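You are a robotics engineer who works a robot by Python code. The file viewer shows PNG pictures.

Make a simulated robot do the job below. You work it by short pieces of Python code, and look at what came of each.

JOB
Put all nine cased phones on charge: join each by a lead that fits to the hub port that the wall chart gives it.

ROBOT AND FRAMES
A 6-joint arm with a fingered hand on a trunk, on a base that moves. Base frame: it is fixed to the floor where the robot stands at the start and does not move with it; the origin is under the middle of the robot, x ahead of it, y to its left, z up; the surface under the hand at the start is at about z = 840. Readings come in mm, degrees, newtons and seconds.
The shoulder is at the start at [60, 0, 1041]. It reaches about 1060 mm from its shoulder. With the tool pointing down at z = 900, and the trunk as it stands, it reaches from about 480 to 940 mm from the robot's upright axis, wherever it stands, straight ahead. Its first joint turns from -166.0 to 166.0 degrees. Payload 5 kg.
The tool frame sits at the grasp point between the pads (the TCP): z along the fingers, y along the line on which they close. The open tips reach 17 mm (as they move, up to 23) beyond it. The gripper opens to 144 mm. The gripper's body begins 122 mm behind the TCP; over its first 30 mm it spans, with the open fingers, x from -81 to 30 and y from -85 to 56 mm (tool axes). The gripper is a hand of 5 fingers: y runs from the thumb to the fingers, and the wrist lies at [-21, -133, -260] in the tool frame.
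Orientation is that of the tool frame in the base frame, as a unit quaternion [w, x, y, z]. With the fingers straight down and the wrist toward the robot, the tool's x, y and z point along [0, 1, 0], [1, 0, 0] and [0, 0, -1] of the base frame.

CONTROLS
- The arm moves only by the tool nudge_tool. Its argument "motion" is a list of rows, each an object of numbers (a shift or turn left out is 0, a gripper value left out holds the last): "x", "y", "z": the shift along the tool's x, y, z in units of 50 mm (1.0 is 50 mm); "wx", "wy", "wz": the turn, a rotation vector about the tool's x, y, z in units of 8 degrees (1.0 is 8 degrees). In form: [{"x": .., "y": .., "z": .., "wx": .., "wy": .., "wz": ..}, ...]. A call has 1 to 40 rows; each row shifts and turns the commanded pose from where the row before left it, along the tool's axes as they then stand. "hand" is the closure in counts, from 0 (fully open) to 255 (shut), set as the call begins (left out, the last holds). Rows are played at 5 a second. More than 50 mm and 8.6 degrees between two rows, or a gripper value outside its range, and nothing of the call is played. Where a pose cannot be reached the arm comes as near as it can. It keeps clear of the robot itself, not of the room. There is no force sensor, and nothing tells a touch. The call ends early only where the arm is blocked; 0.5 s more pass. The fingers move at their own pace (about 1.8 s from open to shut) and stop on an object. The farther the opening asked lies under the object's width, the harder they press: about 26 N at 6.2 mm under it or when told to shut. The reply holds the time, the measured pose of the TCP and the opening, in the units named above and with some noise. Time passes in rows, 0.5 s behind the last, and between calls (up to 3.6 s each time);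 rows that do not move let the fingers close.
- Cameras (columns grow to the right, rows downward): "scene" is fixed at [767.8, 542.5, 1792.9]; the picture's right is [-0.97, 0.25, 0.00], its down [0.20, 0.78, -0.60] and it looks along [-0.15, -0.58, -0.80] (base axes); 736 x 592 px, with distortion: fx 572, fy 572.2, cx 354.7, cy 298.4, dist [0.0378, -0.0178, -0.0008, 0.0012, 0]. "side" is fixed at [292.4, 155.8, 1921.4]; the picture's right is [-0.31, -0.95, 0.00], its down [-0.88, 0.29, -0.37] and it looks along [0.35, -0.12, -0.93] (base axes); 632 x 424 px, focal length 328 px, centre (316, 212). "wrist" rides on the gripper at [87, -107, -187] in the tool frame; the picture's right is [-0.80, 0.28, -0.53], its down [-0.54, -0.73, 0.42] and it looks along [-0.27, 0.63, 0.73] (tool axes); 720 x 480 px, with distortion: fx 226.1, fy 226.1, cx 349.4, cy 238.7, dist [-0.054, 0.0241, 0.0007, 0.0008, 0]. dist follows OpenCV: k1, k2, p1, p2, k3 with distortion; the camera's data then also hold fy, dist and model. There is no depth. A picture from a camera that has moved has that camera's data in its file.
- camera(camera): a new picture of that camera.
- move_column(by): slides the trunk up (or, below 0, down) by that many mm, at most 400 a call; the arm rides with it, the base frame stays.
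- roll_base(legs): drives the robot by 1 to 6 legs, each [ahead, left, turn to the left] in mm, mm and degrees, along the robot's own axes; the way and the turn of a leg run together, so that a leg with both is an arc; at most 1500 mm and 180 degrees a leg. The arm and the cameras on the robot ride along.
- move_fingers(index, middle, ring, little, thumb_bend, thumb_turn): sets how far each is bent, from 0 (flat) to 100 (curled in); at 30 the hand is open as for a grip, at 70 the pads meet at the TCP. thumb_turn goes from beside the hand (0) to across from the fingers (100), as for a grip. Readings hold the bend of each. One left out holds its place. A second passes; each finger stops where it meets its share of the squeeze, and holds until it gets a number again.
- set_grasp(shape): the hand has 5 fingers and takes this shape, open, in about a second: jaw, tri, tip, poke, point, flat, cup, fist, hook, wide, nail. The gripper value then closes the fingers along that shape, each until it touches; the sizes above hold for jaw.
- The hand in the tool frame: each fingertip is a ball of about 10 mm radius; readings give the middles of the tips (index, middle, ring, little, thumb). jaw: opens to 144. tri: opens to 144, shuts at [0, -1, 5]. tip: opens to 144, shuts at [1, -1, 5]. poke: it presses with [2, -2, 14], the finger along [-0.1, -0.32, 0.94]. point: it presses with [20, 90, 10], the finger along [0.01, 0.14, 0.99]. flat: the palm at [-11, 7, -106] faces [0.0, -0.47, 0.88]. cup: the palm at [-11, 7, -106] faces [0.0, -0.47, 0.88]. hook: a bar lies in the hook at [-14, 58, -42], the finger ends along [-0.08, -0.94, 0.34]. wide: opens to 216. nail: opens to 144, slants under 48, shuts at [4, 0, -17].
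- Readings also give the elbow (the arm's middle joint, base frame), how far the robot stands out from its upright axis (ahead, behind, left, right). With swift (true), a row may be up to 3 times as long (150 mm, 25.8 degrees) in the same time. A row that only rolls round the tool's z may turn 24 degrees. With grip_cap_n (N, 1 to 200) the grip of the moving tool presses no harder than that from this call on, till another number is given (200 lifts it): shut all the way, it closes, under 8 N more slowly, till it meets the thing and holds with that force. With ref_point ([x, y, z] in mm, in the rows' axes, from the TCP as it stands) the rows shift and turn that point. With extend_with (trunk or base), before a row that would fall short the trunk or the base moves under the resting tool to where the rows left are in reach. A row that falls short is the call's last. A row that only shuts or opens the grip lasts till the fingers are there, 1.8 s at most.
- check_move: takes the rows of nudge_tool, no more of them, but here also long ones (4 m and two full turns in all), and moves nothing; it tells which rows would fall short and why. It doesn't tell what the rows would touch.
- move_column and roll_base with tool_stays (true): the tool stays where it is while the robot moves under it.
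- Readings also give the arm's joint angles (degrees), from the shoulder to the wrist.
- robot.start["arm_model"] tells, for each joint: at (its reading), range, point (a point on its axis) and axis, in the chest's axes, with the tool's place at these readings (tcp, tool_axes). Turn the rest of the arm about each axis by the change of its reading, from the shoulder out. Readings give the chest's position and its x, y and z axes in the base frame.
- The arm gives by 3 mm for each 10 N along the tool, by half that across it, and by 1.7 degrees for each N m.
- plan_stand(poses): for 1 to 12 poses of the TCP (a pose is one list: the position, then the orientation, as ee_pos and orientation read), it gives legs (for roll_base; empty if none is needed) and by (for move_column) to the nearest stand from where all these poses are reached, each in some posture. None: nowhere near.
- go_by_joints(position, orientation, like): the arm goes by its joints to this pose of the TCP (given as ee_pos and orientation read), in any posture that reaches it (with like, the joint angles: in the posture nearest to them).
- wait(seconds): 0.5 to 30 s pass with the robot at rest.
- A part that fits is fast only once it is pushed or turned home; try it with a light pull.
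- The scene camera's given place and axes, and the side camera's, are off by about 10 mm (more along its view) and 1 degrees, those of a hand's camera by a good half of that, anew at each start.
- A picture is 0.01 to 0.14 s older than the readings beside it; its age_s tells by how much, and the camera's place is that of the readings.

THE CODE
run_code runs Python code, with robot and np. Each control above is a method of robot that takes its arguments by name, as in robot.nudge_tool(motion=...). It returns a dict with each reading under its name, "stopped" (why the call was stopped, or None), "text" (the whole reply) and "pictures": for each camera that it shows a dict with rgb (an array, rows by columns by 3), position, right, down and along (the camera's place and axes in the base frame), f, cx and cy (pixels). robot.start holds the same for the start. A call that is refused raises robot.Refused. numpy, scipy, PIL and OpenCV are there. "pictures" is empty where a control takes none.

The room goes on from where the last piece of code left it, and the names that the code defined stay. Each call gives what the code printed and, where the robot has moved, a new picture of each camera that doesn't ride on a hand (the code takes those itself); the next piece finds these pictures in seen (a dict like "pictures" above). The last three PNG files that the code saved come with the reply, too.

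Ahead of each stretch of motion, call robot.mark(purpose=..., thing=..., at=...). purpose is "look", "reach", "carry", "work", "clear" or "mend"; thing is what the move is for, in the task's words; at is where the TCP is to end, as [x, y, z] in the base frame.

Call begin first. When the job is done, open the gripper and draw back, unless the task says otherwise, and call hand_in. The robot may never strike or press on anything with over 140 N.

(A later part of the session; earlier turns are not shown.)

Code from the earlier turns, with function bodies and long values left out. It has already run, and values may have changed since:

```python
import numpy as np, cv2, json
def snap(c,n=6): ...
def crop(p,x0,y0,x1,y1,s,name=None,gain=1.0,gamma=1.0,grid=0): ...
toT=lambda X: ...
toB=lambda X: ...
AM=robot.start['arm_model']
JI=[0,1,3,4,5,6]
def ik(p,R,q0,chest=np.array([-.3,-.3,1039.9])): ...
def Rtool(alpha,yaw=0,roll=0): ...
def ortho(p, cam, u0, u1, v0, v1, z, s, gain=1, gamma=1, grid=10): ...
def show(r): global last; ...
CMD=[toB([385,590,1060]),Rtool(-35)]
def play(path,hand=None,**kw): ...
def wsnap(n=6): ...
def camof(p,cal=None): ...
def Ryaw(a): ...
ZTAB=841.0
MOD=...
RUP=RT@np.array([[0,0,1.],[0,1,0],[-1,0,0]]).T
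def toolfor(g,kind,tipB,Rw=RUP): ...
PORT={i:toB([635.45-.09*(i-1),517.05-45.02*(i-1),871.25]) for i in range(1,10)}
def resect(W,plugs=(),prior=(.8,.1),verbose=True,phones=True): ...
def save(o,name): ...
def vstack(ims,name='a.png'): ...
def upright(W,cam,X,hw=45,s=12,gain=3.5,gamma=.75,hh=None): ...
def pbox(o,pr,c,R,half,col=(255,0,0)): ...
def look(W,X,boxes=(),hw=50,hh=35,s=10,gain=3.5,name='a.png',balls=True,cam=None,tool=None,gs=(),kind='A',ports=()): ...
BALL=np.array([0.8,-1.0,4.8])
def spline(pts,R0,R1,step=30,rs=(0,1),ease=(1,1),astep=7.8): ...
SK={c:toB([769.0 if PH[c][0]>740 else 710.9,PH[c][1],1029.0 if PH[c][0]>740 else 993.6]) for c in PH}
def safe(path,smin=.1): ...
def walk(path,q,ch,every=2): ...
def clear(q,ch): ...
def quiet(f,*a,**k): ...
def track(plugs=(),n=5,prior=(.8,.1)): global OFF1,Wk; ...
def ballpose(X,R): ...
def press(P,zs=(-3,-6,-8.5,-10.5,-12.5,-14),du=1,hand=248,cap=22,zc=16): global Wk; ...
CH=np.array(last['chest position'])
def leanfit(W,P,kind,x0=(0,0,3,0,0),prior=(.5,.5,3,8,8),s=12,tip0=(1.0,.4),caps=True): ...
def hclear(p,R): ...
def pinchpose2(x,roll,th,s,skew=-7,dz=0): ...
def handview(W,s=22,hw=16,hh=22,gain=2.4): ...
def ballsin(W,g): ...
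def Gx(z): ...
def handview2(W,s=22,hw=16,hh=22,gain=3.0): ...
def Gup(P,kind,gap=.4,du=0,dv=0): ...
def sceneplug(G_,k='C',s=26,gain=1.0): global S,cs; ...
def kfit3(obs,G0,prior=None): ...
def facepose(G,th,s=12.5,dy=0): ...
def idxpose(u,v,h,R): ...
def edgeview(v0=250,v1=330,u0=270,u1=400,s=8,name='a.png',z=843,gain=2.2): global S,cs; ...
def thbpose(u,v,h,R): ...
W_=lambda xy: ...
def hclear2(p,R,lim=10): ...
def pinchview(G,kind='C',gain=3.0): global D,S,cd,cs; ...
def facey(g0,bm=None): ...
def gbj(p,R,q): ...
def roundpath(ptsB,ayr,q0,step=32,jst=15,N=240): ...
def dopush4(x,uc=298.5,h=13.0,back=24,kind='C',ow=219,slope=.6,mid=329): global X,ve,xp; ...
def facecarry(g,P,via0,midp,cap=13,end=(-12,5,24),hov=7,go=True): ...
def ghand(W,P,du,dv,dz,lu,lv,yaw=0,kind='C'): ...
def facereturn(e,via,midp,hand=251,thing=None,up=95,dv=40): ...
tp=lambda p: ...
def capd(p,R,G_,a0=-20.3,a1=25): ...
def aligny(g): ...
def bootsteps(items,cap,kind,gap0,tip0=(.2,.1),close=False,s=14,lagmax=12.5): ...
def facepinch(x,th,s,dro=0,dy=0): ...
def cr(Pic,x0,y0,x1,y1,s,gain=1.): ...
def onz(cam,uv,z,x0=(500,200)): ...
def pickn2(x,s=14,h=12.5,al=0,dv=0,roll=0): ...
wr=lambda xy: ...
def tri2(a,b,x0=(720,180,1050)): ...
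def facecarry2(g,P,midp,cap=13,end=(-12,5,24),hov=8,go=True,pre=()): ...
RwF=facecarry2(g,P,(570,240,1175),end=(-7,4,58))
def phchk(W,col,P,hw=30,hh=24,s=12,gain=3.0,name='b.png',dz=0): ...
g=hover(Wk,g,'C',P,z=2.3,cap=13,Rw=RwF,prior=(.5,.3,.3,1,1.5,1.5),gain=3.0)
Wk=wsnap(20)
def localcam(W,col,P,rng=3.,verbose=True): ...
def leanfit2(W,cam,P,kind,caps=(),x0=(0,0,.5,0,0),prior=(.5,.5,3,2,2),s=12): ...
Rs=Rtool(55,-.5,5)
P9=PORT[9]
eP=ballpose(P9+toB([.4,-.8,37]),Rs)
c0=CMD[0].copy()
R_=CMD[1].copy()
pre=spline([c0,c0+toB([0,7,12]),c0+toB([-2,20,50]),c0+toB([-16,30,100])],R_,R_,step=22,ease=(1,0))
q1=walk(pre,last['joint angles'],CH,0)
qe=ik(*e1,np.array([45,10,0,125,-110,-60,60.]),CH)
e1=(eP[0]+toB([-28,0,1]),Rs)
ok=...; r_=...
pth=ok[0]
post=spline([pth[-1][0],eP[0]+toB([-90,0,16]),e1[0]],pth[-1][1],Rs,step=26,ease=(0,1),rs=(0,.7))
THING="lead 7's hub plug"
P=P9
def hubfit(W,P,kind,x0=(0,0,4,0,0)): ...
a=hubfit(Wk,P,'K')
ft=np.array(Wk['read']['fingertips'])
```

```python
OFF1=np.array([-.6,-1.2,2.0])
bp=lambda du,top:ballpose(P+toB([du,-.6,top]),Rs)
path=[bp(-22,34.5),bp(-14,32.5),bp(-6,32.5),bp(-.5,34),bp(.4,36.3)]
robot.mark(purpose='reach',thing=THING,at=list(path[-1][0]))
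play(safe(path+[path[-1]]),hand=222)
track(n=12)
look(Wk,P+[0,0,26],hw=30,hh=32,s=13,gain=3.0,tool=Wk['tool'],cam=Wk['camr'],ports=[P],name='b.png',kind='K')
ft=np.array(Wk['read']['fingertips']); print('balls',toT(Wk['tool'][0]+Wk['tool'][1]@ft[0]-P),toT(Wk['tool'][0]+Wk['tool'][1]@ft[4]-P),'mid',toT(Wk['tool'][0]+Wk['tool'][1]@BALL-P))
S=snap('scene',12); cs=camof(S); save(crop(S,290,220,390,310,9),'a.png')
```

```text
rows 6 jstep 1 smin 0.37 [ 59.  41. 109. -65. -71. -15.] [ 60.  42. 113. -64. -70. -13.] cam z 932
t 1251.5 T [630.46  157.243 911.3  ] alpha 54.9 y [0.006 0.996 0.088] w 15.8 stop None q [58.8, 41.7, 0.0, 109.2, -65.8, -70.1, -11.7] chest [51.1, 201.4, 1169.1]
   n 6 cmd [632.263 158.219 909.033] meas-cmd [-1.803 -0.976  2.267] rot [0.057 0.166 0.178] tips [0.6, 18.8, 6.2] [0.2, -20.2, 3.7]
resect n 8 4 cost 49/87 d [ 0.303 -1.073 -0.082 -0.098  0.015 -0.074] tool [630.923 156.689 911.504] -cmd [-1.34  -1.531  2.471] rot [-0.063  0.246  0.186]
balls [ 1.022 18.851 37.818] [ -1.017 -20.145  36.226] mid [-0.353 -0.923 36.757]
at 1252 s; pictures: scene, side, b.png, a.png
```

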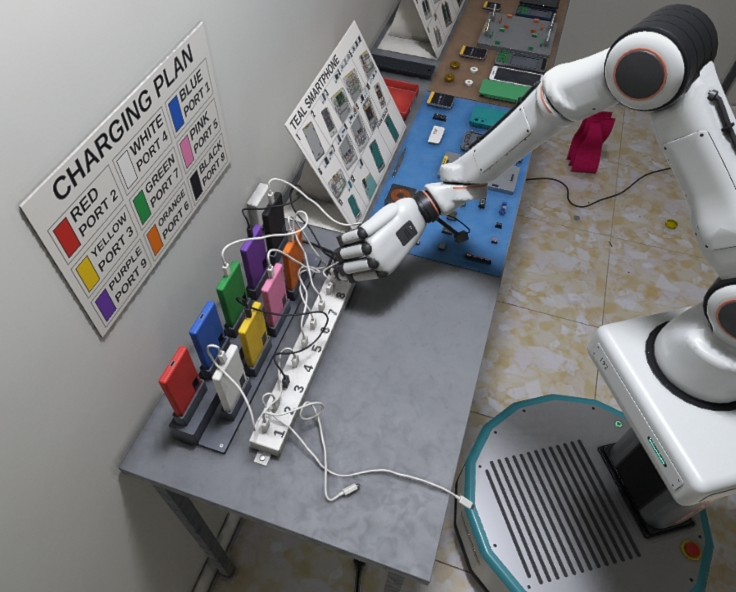

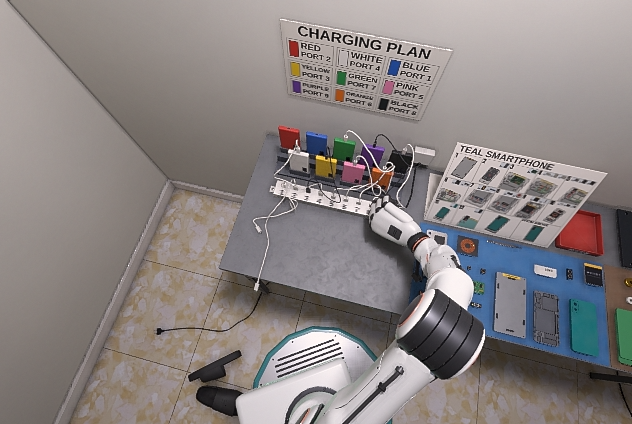

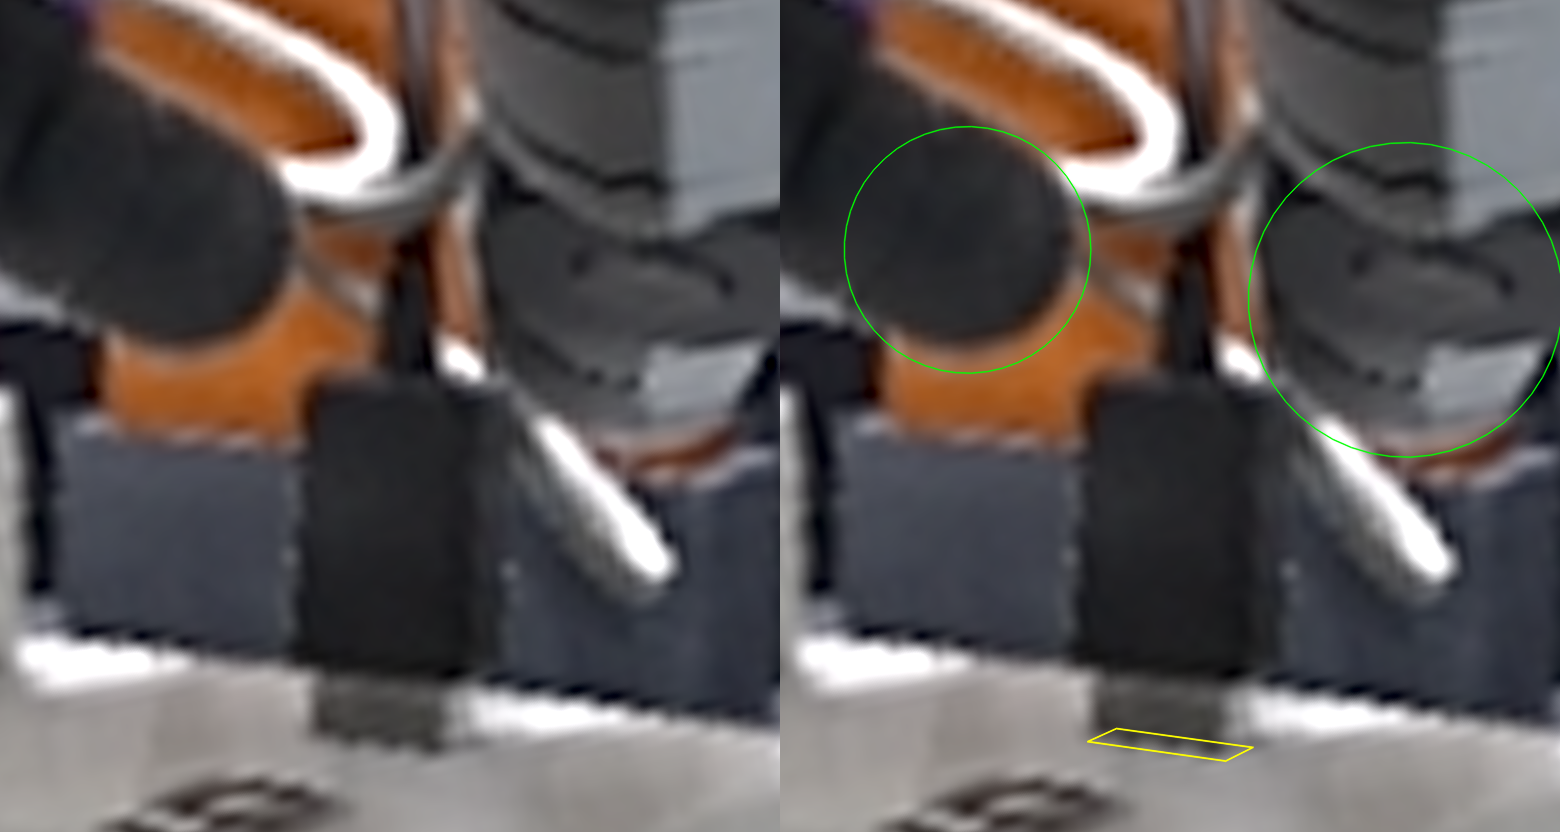

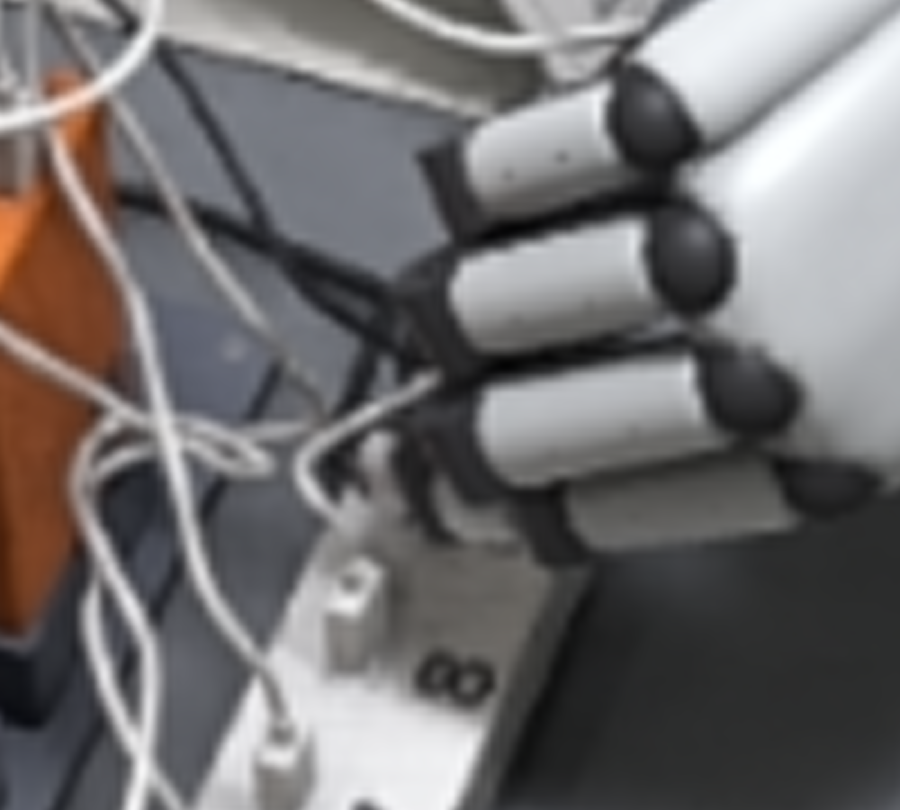

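```python
p0,R0=CMD[0]+toB([.6,.2,-.6]),CMD[1].copy(); piv=P.copy()
press(P,zs=(-3.5,-6.5,-9.5,-12,-14,-15.3),du=.3)
ft=np.array(Wk['read']['fingertips']); print('balls',toT(Wk['tool'][0]+Wk['tool'][1]@ft[0]-P),toT(Wk['tool'][0]+Wk['tool'][1]@ft[4]-P))
a=hubfit(Wk,P,'K',x0=(0,0,1,0,0)); vstack([a[1]],'b.png')
```

```text
rows 9 jstep 1 smin 0.37 [ 59.  42. 109. -65. -70. -14.] [ 59.  44. 109. -64. -70. -13.] cam z 920
t 1254.7 T [631.452 156.813 902.1  ] alpha 55.5 y [0.003 0.996 0.087] w 2.5 stop None q [58.8, 43.4, 0.0, 108.6, -64.8, -70.5, -13.3] chest [48.6, 202.6, 1168.7]
   n 9 cmd [633.163 158.419 893.133] meas-cmd [-1.711 -1.606  8.967] rot [ 0.002 -0.39   0.3  ] tips [1.2, 15.0, 7.0] [-5.3, -11.8, 3.8]
resect n 5 3 cost 29/66 d [ 0.106 -0.158  0.088  0.074  0.05   0.003] tool [632.332 156.638 902.008] -cmd [-0.832 -1.782  8.876] rot [-0.118 -0.343  0.349]
balls [ 2.71  15.105 27.086] [  3.716 -12.21   31.945]
tip 0.05 -0.19 gap 1.17 lean u 1.8 v -1.6 cost 0.84
at 1255 s; pictures: scene, side, a.png, b.png
```

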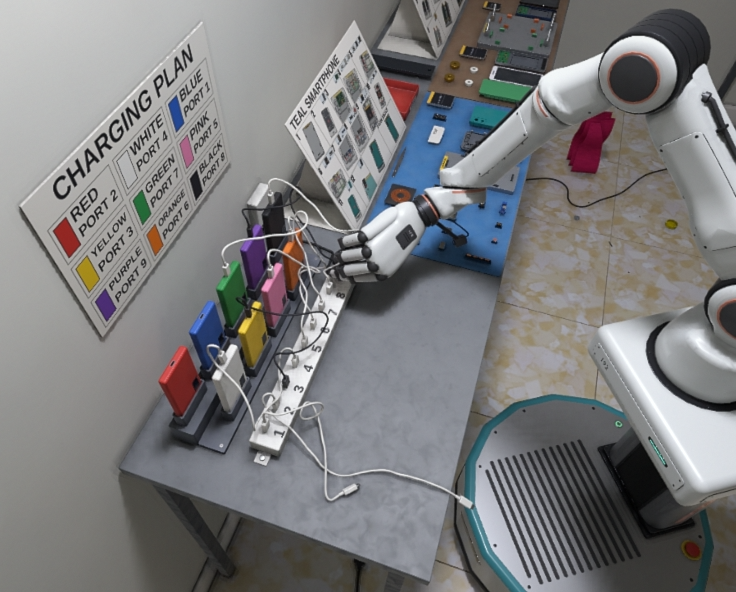

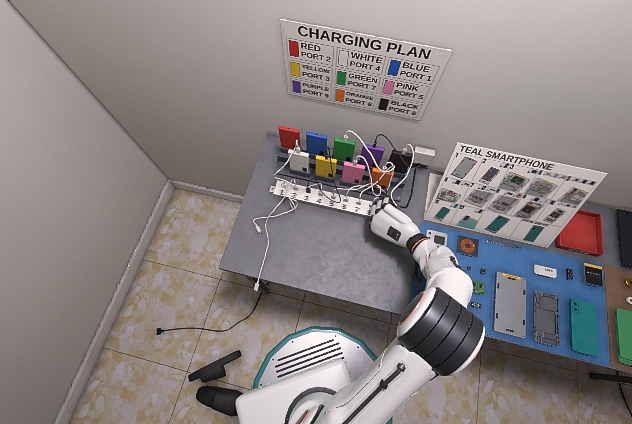

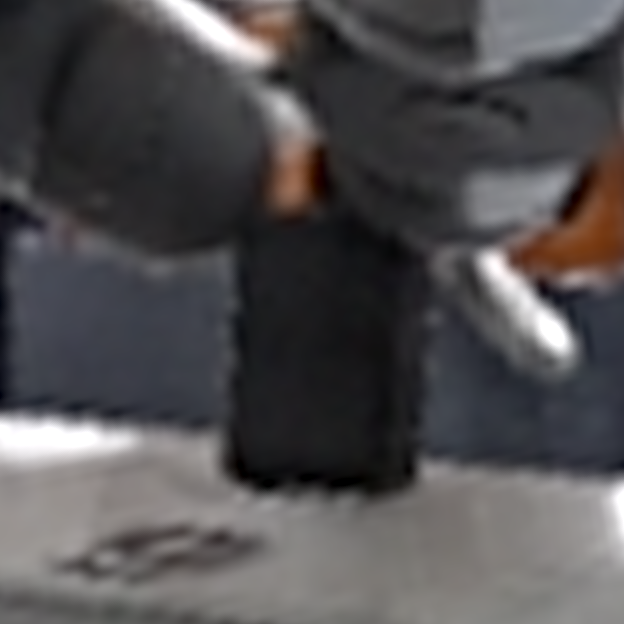

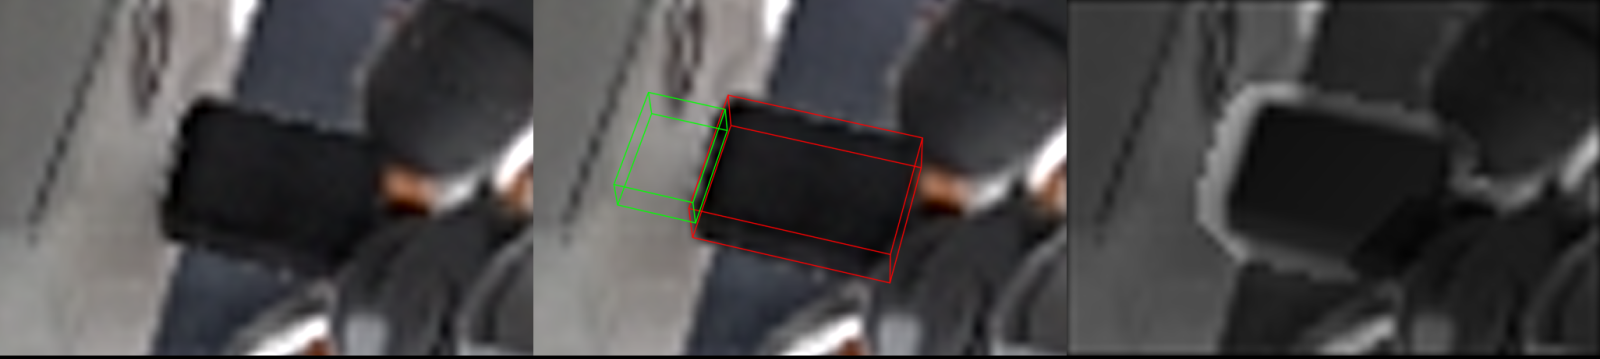

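```python
c0=CMD[0].copy(); ims=[]
for sh in [(-2.2,.3,-1),(-3,.3,-3.2)]:
    quiet(play,[(c0+toB(sh),R0)]*2,hand=250,grip_cap_n=24)
    Wk=wsnap(14); quiet(resect,Wk); ft=np.array(Wk['read']['fingertips'])
    print(sh,'z %.1f'%Wk['tool'][0][2],'lag',toT(Wk['tool'][0]-CMD[0]).round(1),'balls',toT(Wk['tool'][0]+Wk['tool'][1]@ft[0]-P).round(1),toT(Wk['tool'][0]+Wk['tool'][1]@ft[4]-P).round(1))
    a=hubfit(Wk,P,'K',x0=(0,0,.5,0,0))
    im,pr,sc=upright(Wk,Wk['camr'],P+[0,0,14],hw=22,hh=22,s=16,gain=3.4); m=MOD['K']; pbox(im,pr,P+[0,0,m[0]],RUP,m[:3],(255,0,0)); ims.append(im)
save(np.hstack(ims),'a.png')
b=hubfit(Wk,PORT[8],'A',x0=(0,0,.5,0,0)); vstack([a[1],b[1]],'b.png')
```

```text
(-2.2, 0.3, -1) z 901.3 lag [-1.  -2.1  9.1] balls [ 0.4 15.1 26.3] [  2.2 -13.7  31.7]
tip 0.07 -0.38 gap 0.40 lean u 1.5 v -1.7 cost 0.82
(-3, 0.3, -3.2) z 899.9 lag [-0.6 -1.8  9.9] balls [-0.6 14.  25. ] [  1.7 -12.7  32.1]
tip 0.10 -0.20 gap 0.58 lean u 0.8 v -1.1 cost 0.78
tip 0.19 -0.17 gap 0.31 lean u 0.5 v -0.7 cost 2.75
at 1257 s; pictures: scene, side, a.png, b.png
```

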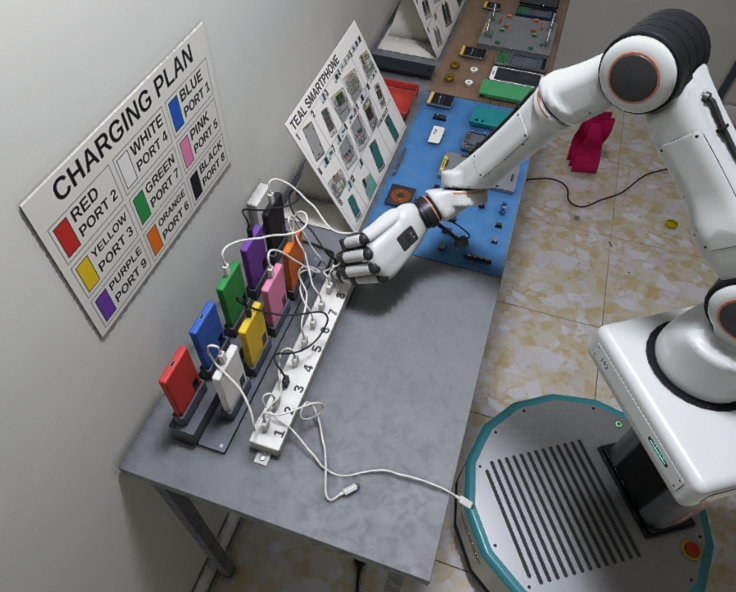

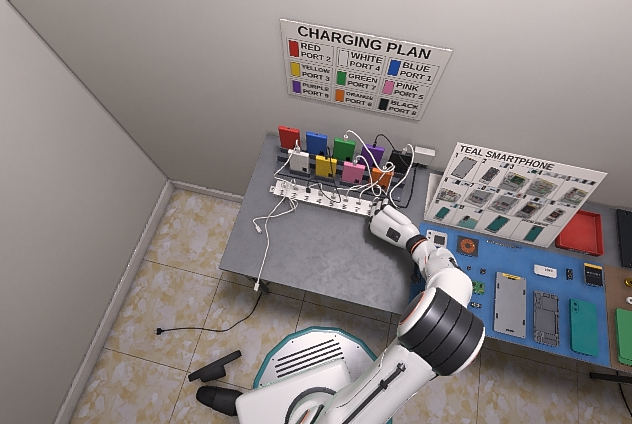

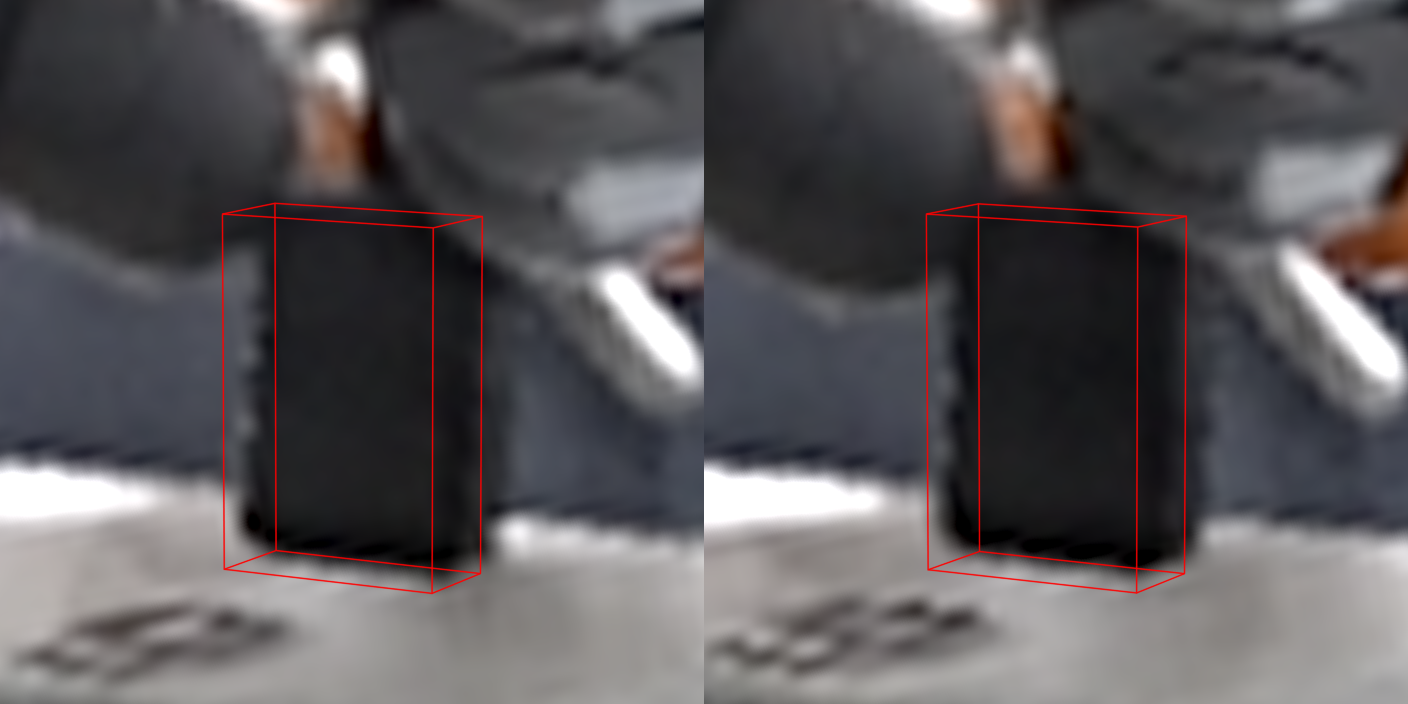

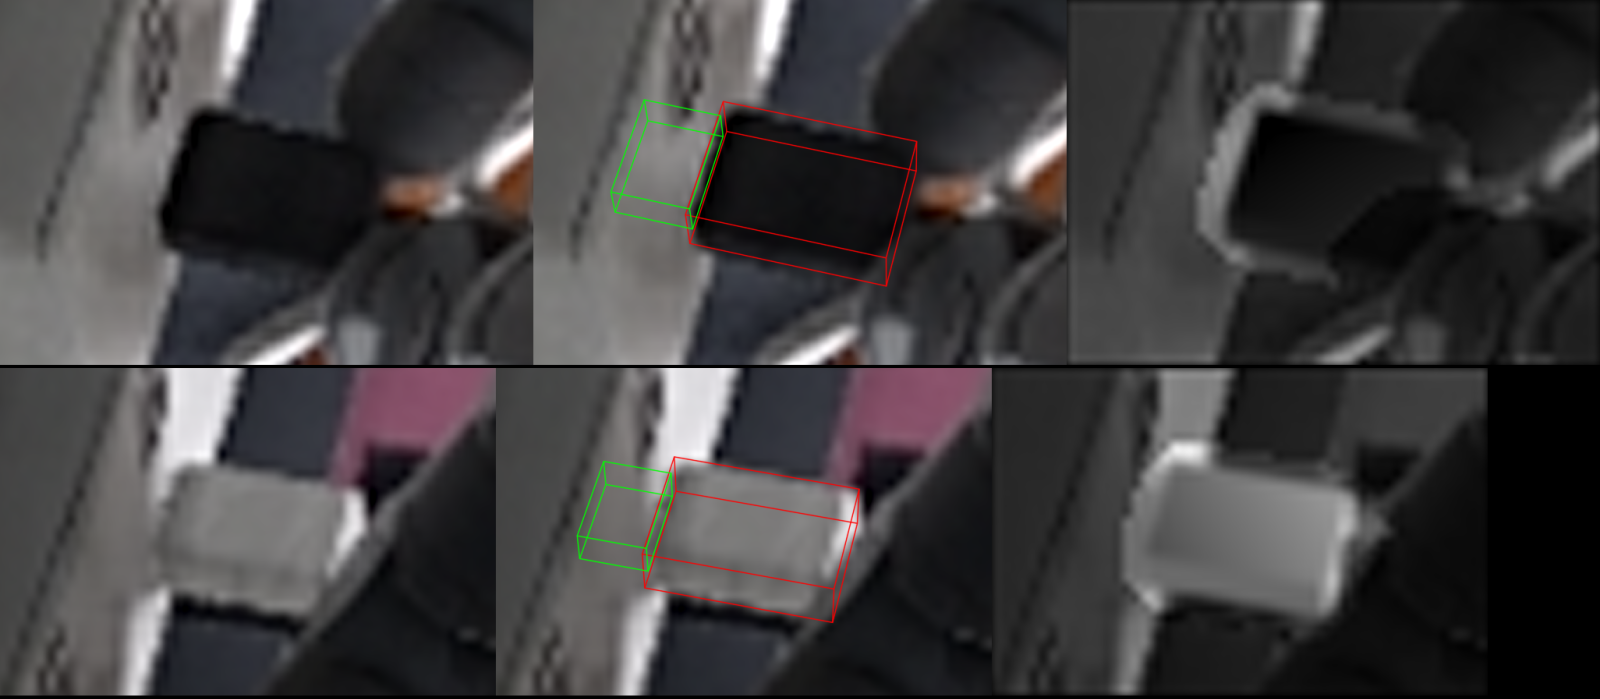

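```python
OFF1=np.array([-.7,-1.3,2.1])
path=[(CMD[0]+toB([.8,-.3,5]),R0),bp(0,30.5),bp(-.5,32),bp(-8,32.5),bp(-20,35),bp(-34,42)]
robot.mark(purpose='clear',thing=THING,at=list(path[-1][0]))
play(safe(path[:2]),hand=236); play(safe(path[2:]),hand=224)
track(n=24)
a=hubfit(Wk,P,'K',x0=(0,0,.5,0,0)); b=hubfit(Wk,PORT[8],'A',x0=(0,0,.5,0,0)); c_=hubfit(Wk,PORT[7],'A',x0=(0,0,.5,0,0)); vstack([a[1],b[1],c_[1]],'b.png')
ims=[]
for i in (7,8,9):
    im,pr,sc=upright(Wk,Wk['camr'],PORT[i]+[0,0,14],hw=16,hh=22,s=18,gain=3.0); o=im.copy(); pbox(o,pr,PORT[i]+[0,0,11.7],RUP,np.array([11.7,7.7,3.4]),(255,0,0)); ims.append(o)
save(np.hstack(ims),'a.png')
```

```text
rows 2 jstep 1 smin 0.37 [ 59.  43. 109. -65. -70. -14.] [ 59.  44. 109. -64. -70. -13.] cam z 921
t 1258.0 T [630.43  157.105 905.7  ] alpha 54.8 y [0.004 0.996 0.086] w 11.7 stop None q [58.8, 42.5, 0.0, 109.0, -65.4, -70.1, -12.3] chest [49.4, 200.7, 1168.2]
   n 2 cmd [631.963 158.319 903.133] meas-cmd [-1.533 -1.214  2.567] rot [-0.038  0.295  0.295] tips [1.0, 15.3, 5.9] [1.0, -17.8, 3.8]
   rows 4 jstep 3 smin 0.37 [ 59.  39. 109. -65. -71. -15.] [ 60.  43. 116. -64. -70. -13.] cam z 931
t 1260.0 T [597.978 157.199 915.9  ] alpha 54.8 y [0.004 0.996 0.086] w 18.8 stop None q [60.6, 38.5, 0.0, 115.0, -65.5, -71.3, -14.1] chest [49.3, 200.8, 1168.4]
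   n 4 cmd [597.963 158.319 914.633] meas-cmd [ 0.015 -1.121  1.267] rot [-0.038  0.295  0.295] tips [1.3, 17.9, 6.2] [-0.5, -19.9, 4.0]
resect n 10 3 cost 33/73 d [ 0.229  0.58   0.554 -0.036  0.034 -0.028] tool [598.721 156.692 915.92 ] -cmd [ 0.758 -1.628  1.287] rot [0.069 0.19  0.283]
tip -0.23 0.11 gap 0.43 lean u -0.3 v -0.1 cost 1.17
tip -0.09 -0.11 gap -0.26 lean u 1.9 v 0.2 cost 1.74
tip 0.17 0.03 gap -0.69 lean u 0.6 v 0.5 cost 1.42
at 1260 s; pictures: scene, side, b.png, a.png
```

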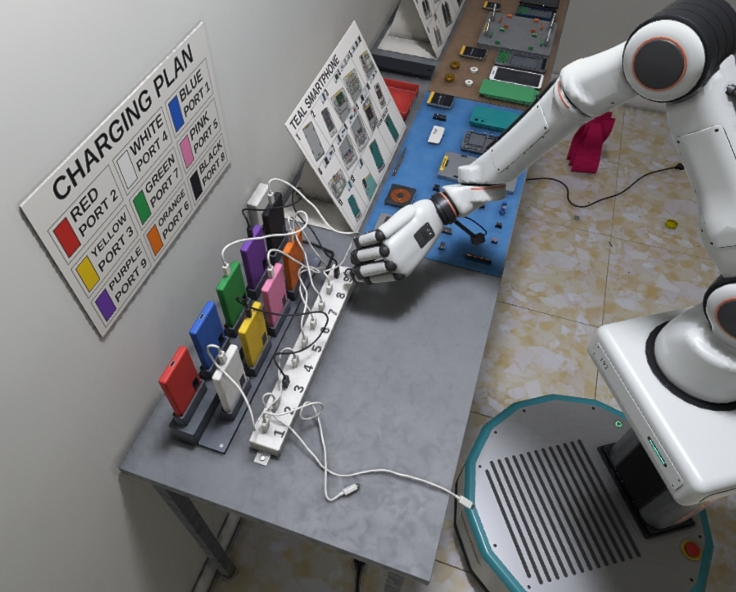

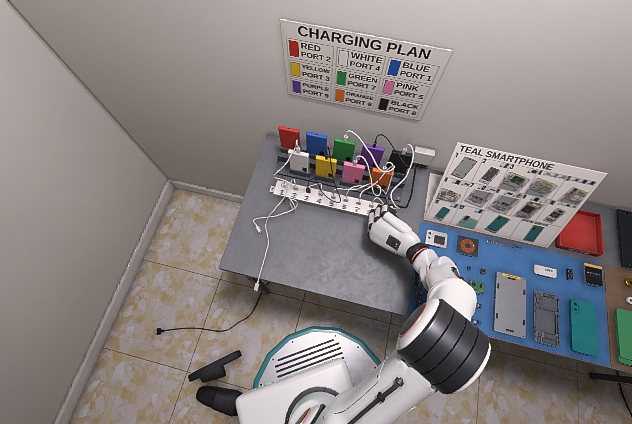

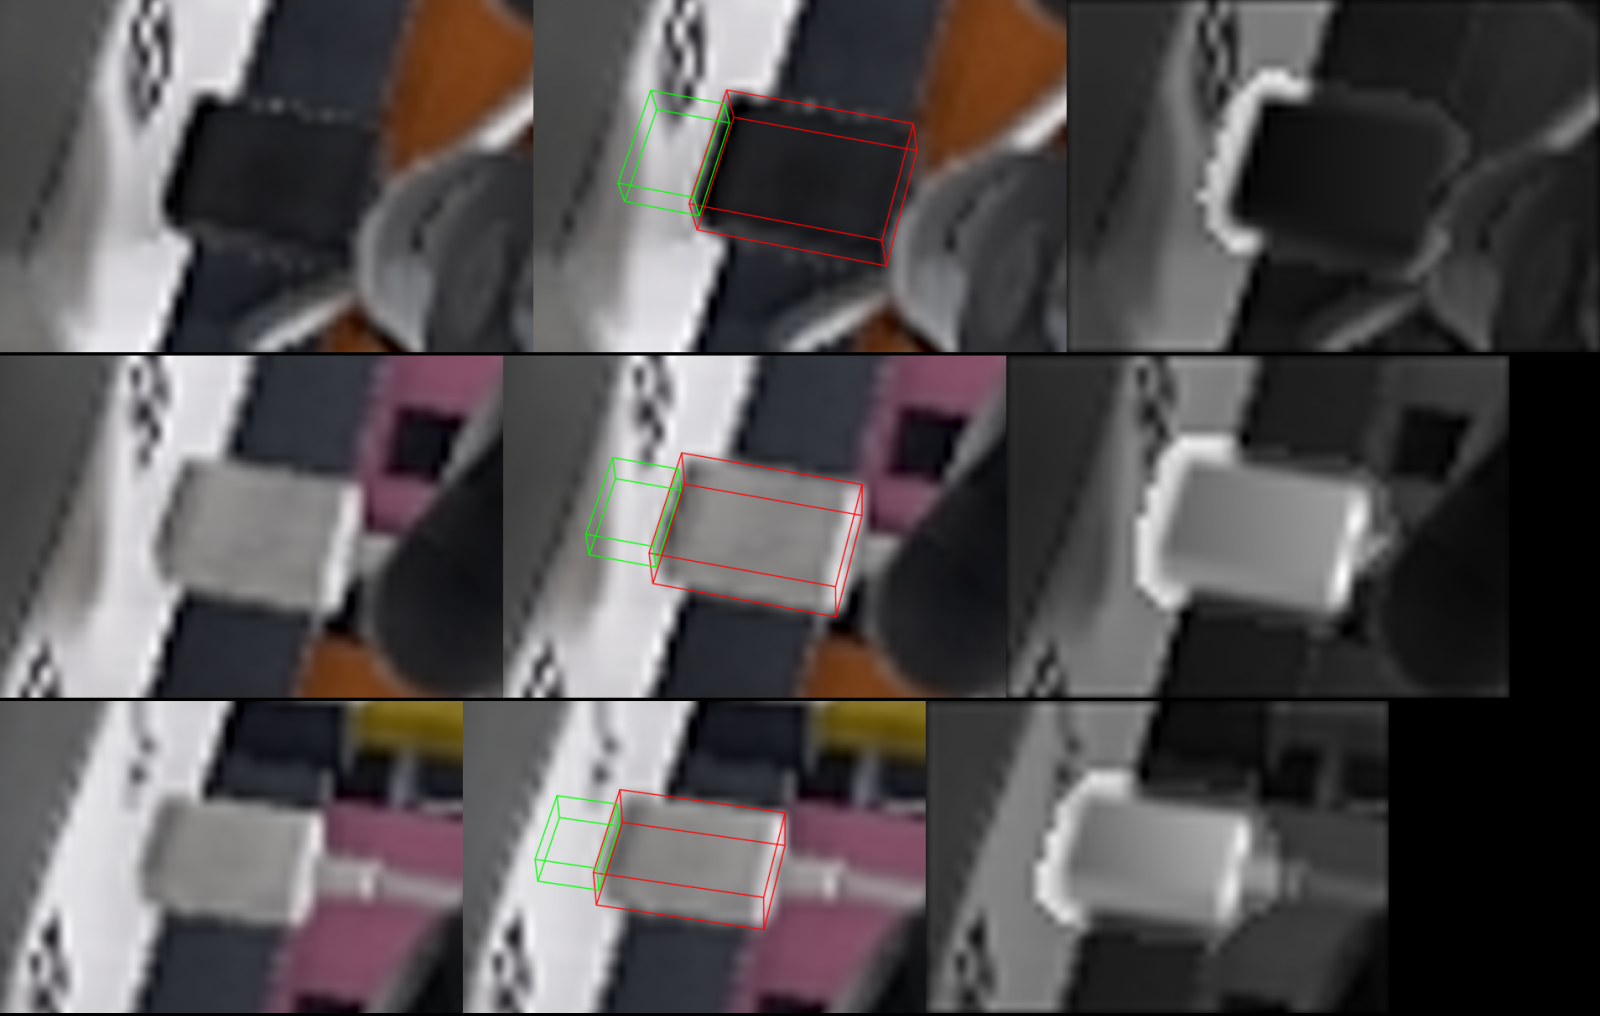

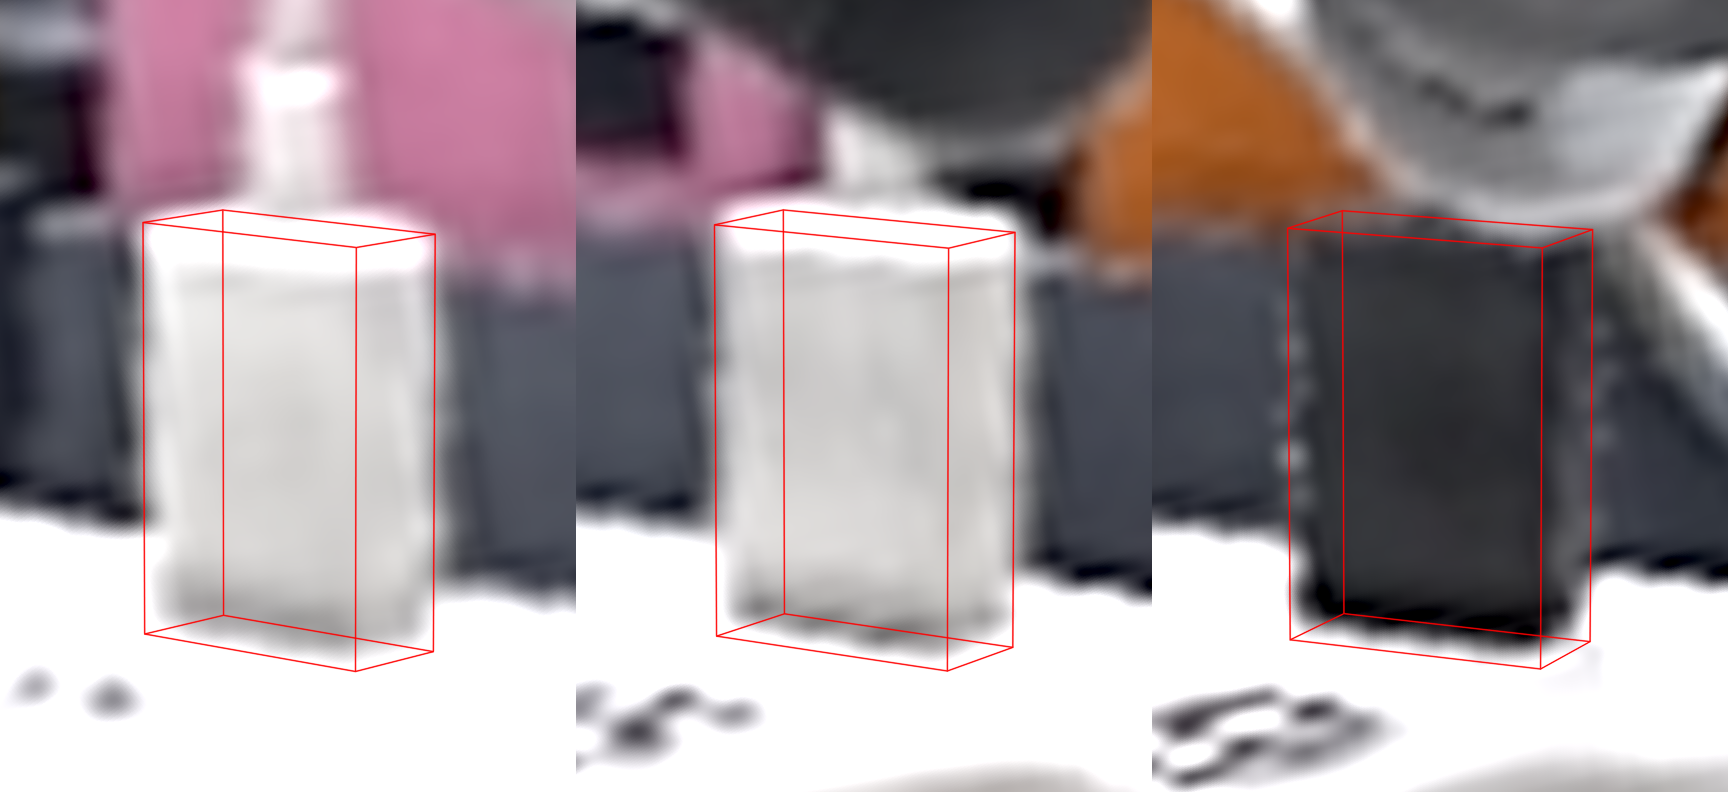

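```python
S=snap('scene',16); cs=camof(S); D=snap('side',12); cd=camof(D)
save(crop(S,235,370,490,530,7,grid=10),'a.png')
save(crop(D,235,165,335,305,9,grid=10),'b.png')
save(np.hstack([ortho(S,cs,425,510,520,610,844,9),ortho(D,cd,425,510,520,610,844,9)]),'c.png')
```

```text
at 1260 s; pictures: a.png, b.png, c.png
```

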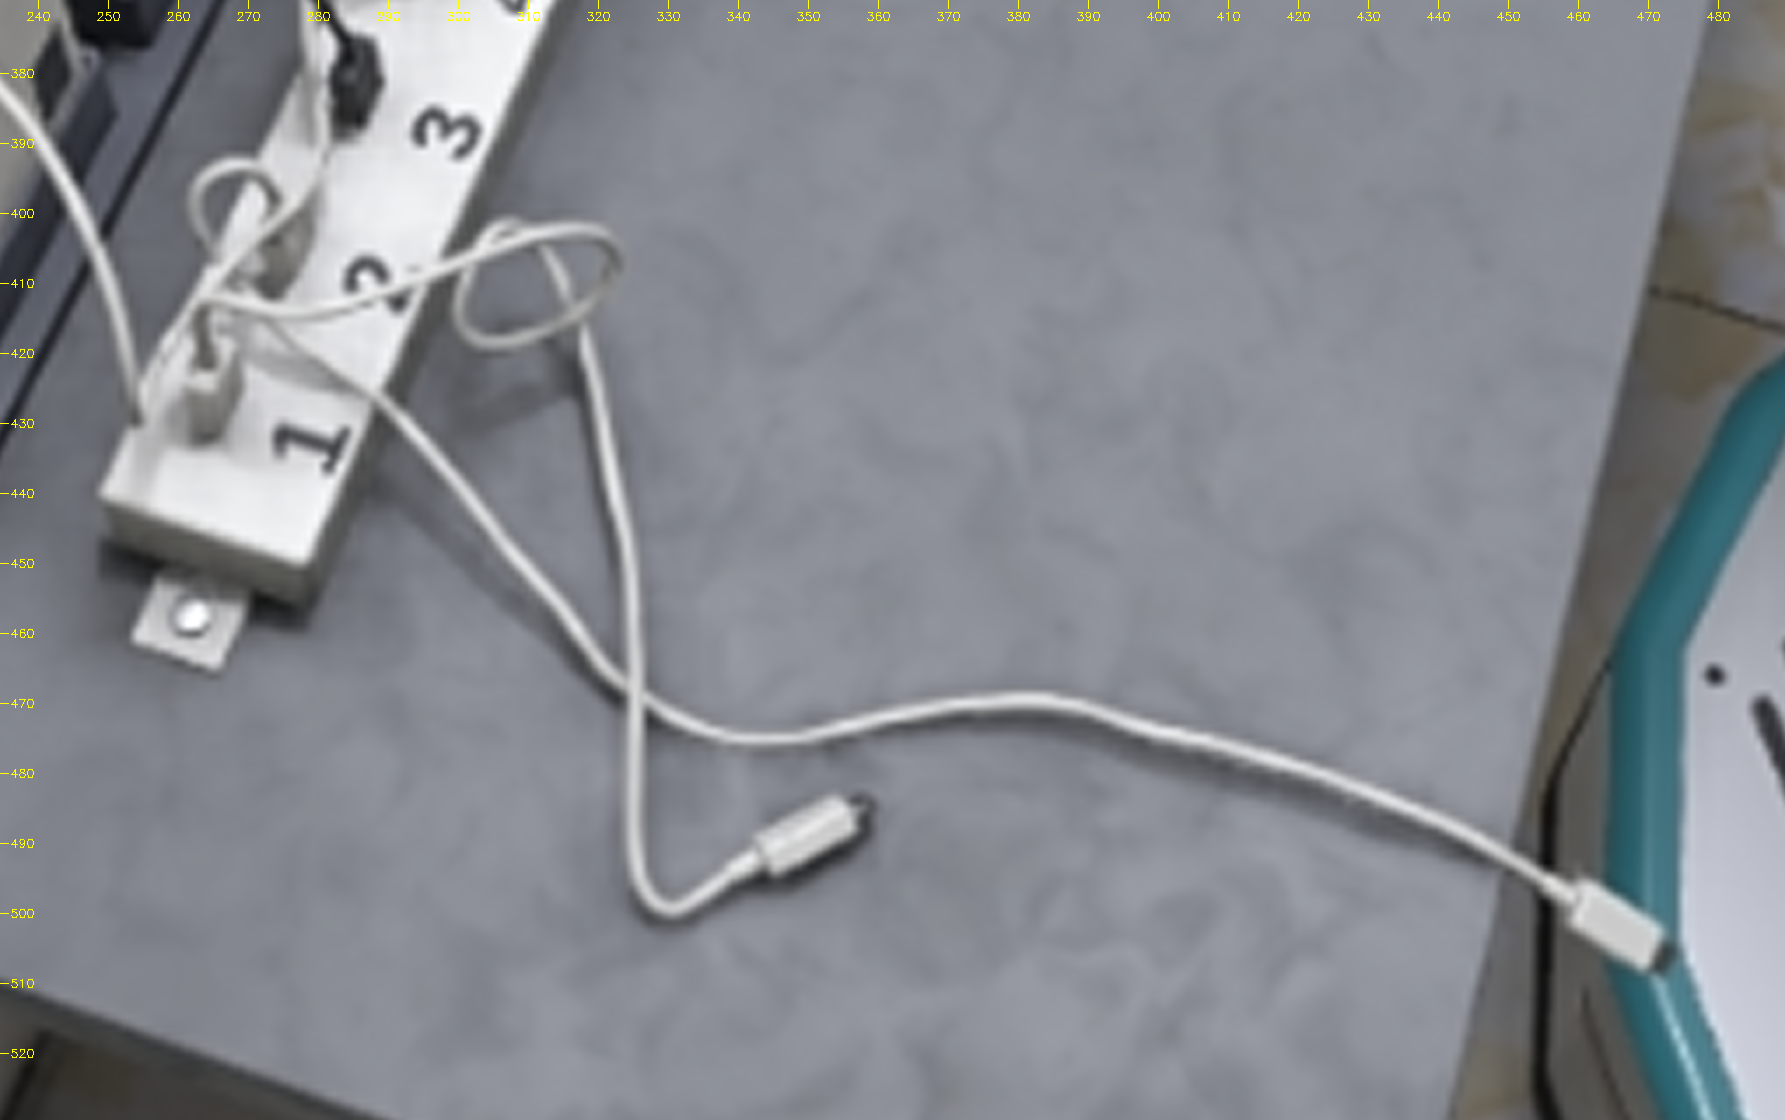

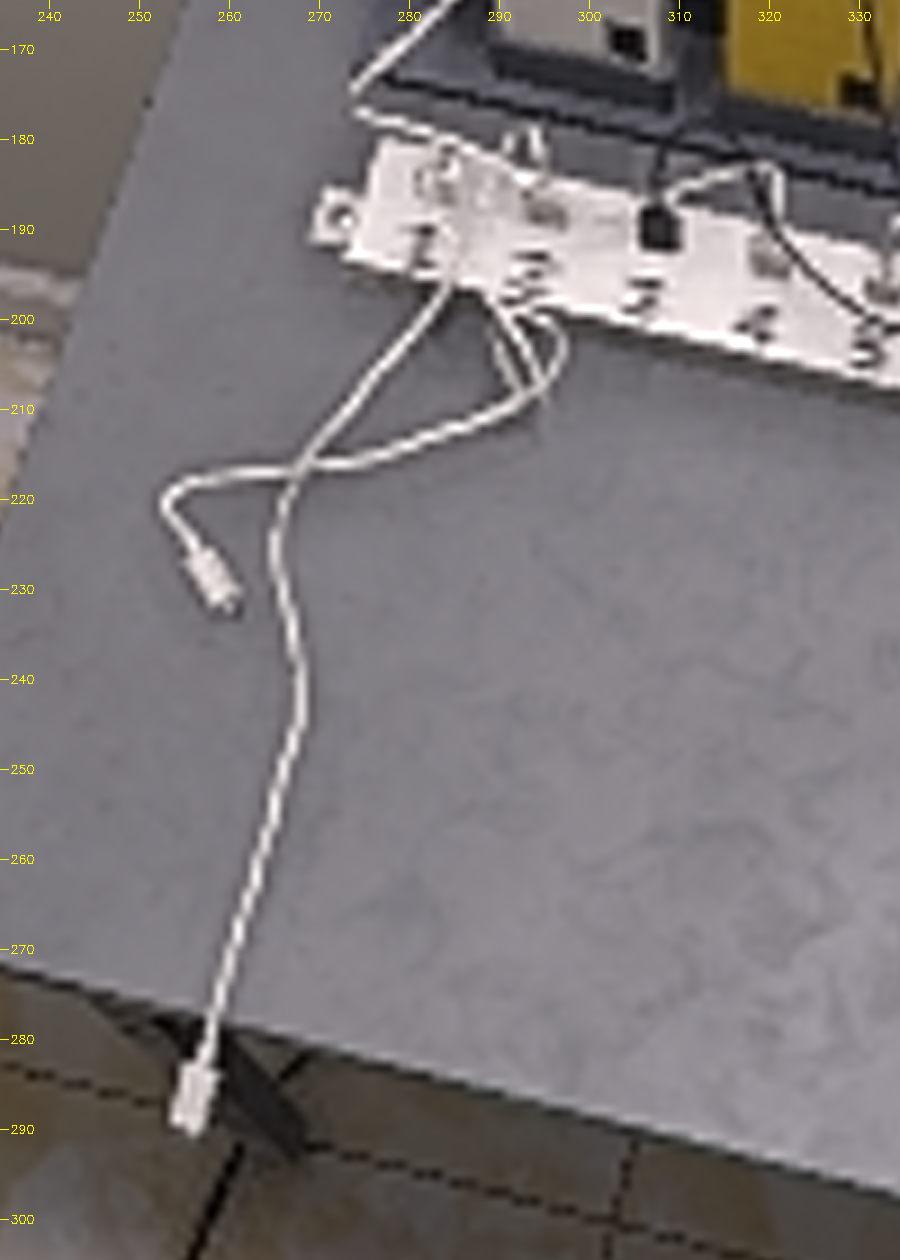

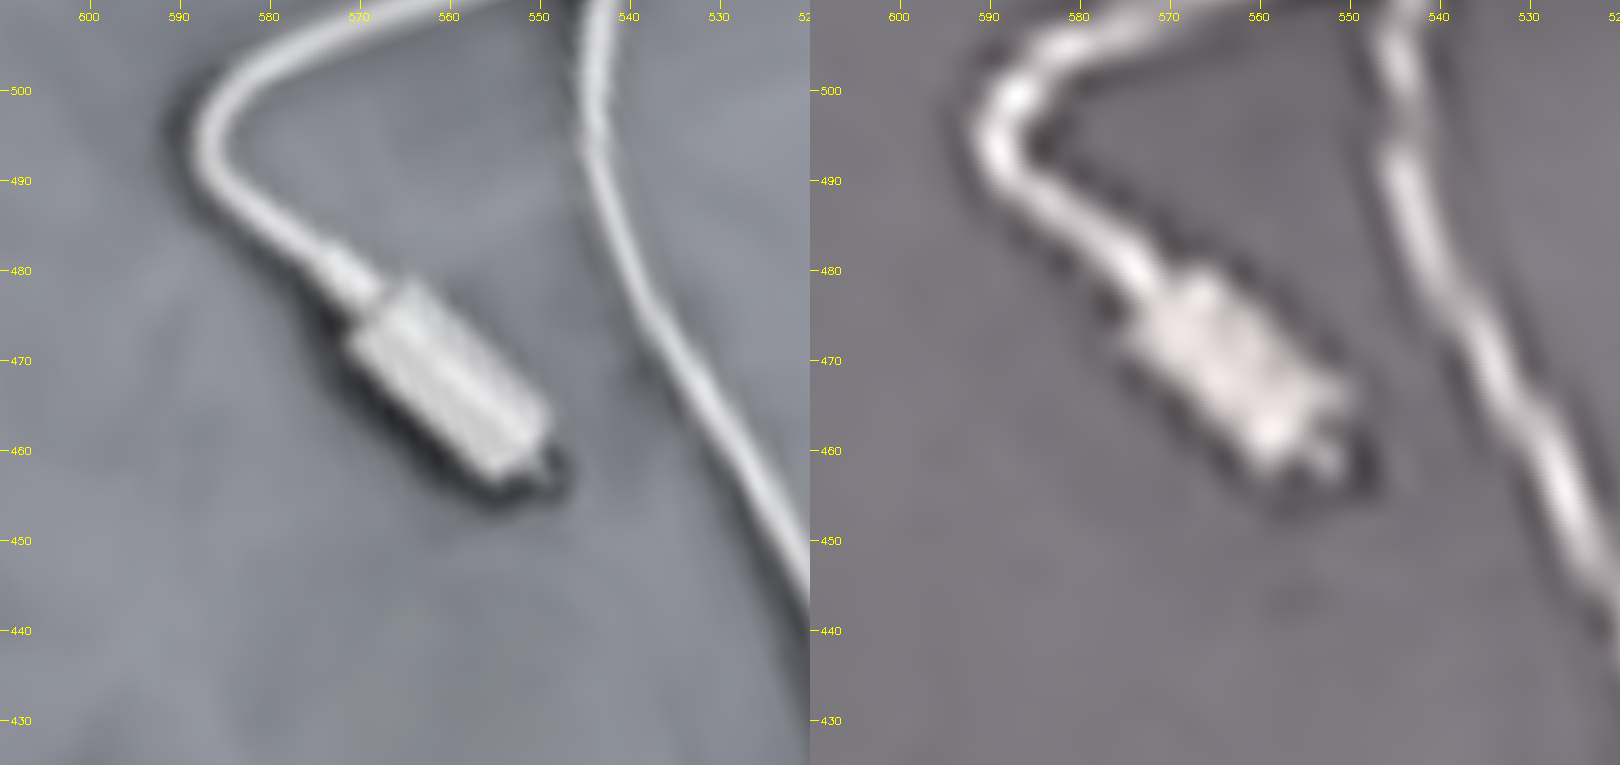

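```python
print('cams',toT(cs.pos),toT(cd.pos))
OFF1=np.array([-1.1,-1.6,1.8])
def tippick(u,v,yaw,h,s=14,al=0,roll=0,dv=0):
    R=Rtool(al,yaw,roll); return ballpose(toB([u,v,ZTAB+h])+Ryaw(yaw)@np.array([s-12,dv,0]),R)
for yaw,al in ((45,0),(45,-10),(35,0)):
    e=tippick(468,561,yaw,30,al=al)
    c0=CMD[0].copy(); path=spline([c0,c0+toB([-70,10,22]),toB([440,300,965]),toB([440,480,935]),e[0]+toB([-4,-8,22]),e[0]],CMD[1],e[1],step=34,rs=(.06,.85))
    q=walk(path,last['joint angles'],CH,0); print(yaw,al,q[JI].round())
    try: safe(path)
    except AssertionError as ex: print(ex)
for c in ('blue','red'):
    pE,RE=toolfor(g,'C',SK[c]+[0,0,8],RwF); q,er,sm=ik(pE,RE,np.array([10,50,0,60,139,-66,-124.]),CH); print(c,q[JI].round(),er,sm,{k:int(v) for k,v in clear(q,CH).items()})
print(AM['range'])
```

```text
cams [ 365.223  866.334 1795.897] [ 164.8    284.868 1922.037]
  min {'slab': 18, 'leg': 93, 'slip': 878, 'hub': 35, 'ph': 101, 'wall': 213, 'ph2': 141, 'cords': -12, 'base': 634, 'floor': 884}
45 0 [  10.   52.   76. -119.  -85.   75.]
   rows 21 jstep 9 smin 0.30 [   9.   13.   76. -121.  -87.  -16.] [ 63.  52. 130. -65. -63.  76.] cam z 945
  min {'slab': 18, 'leg': 95, 'slip': 879, 'hub': 35, 'ph': 90, 'wall': 180, 'ph2': 110, 'cords': -17, 'base': 634, 'floor': 884}
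45 -10 [   8.   60.   63. -118.  -99.   92.]
   rows 21 jstep 11 smin 0.25 [   8.   14.   62. -123. -100.  -16.] [ 63.  60. 129. -65. -62.  93.] cam z 945
  min {'slab': 19, 'leg': 95, 'slip': 879, 'hub': 35, 'ph': 101, 'wall': 228, 'ph2': 154, 'cords': -8, 'base': 634, 'floor': 884}
35 0 [  11.   49.   82. -118.  -77.   76.]
   rows 21 jstep 9 smin 0.32 [  10.   13.   82. -119.  -79.  -16.] [ 63.  49. 131. -65. -61.  77.] cam z 945
blue [   3.   62.   40.  143.  -80. -121.] 9.271945897948382e-05 0.16858090833690328 {'slab': 207, 'leg': 396, 'slip': 1053, 'hub': 208, 'ph': 48, 'wall': 18, 'ph2': 18, 'cords': 115, 'base': 921, 'floor': 1063}
red [  -3.   76.   14.  152.  -93. -123.] 0.09072690484666292 0.05944804428973611 {'slab': 202, 'leg': 369, 'slip': 1049, 'hub': 196, 'ph': 43, 'wall': 39, 'ph2': 14, 'cords': 104, 'base': 858, 'floor': 1059}
[[-164.0, 164.0], [-84.0, 118.0], [0.0, 0.0], [2.0, 147.0], [-164.0, 164.0], [-164.0, 164.0], [-172.0, 172.0]]
at 1260 s; pictures: none, as the robot has not moved
```

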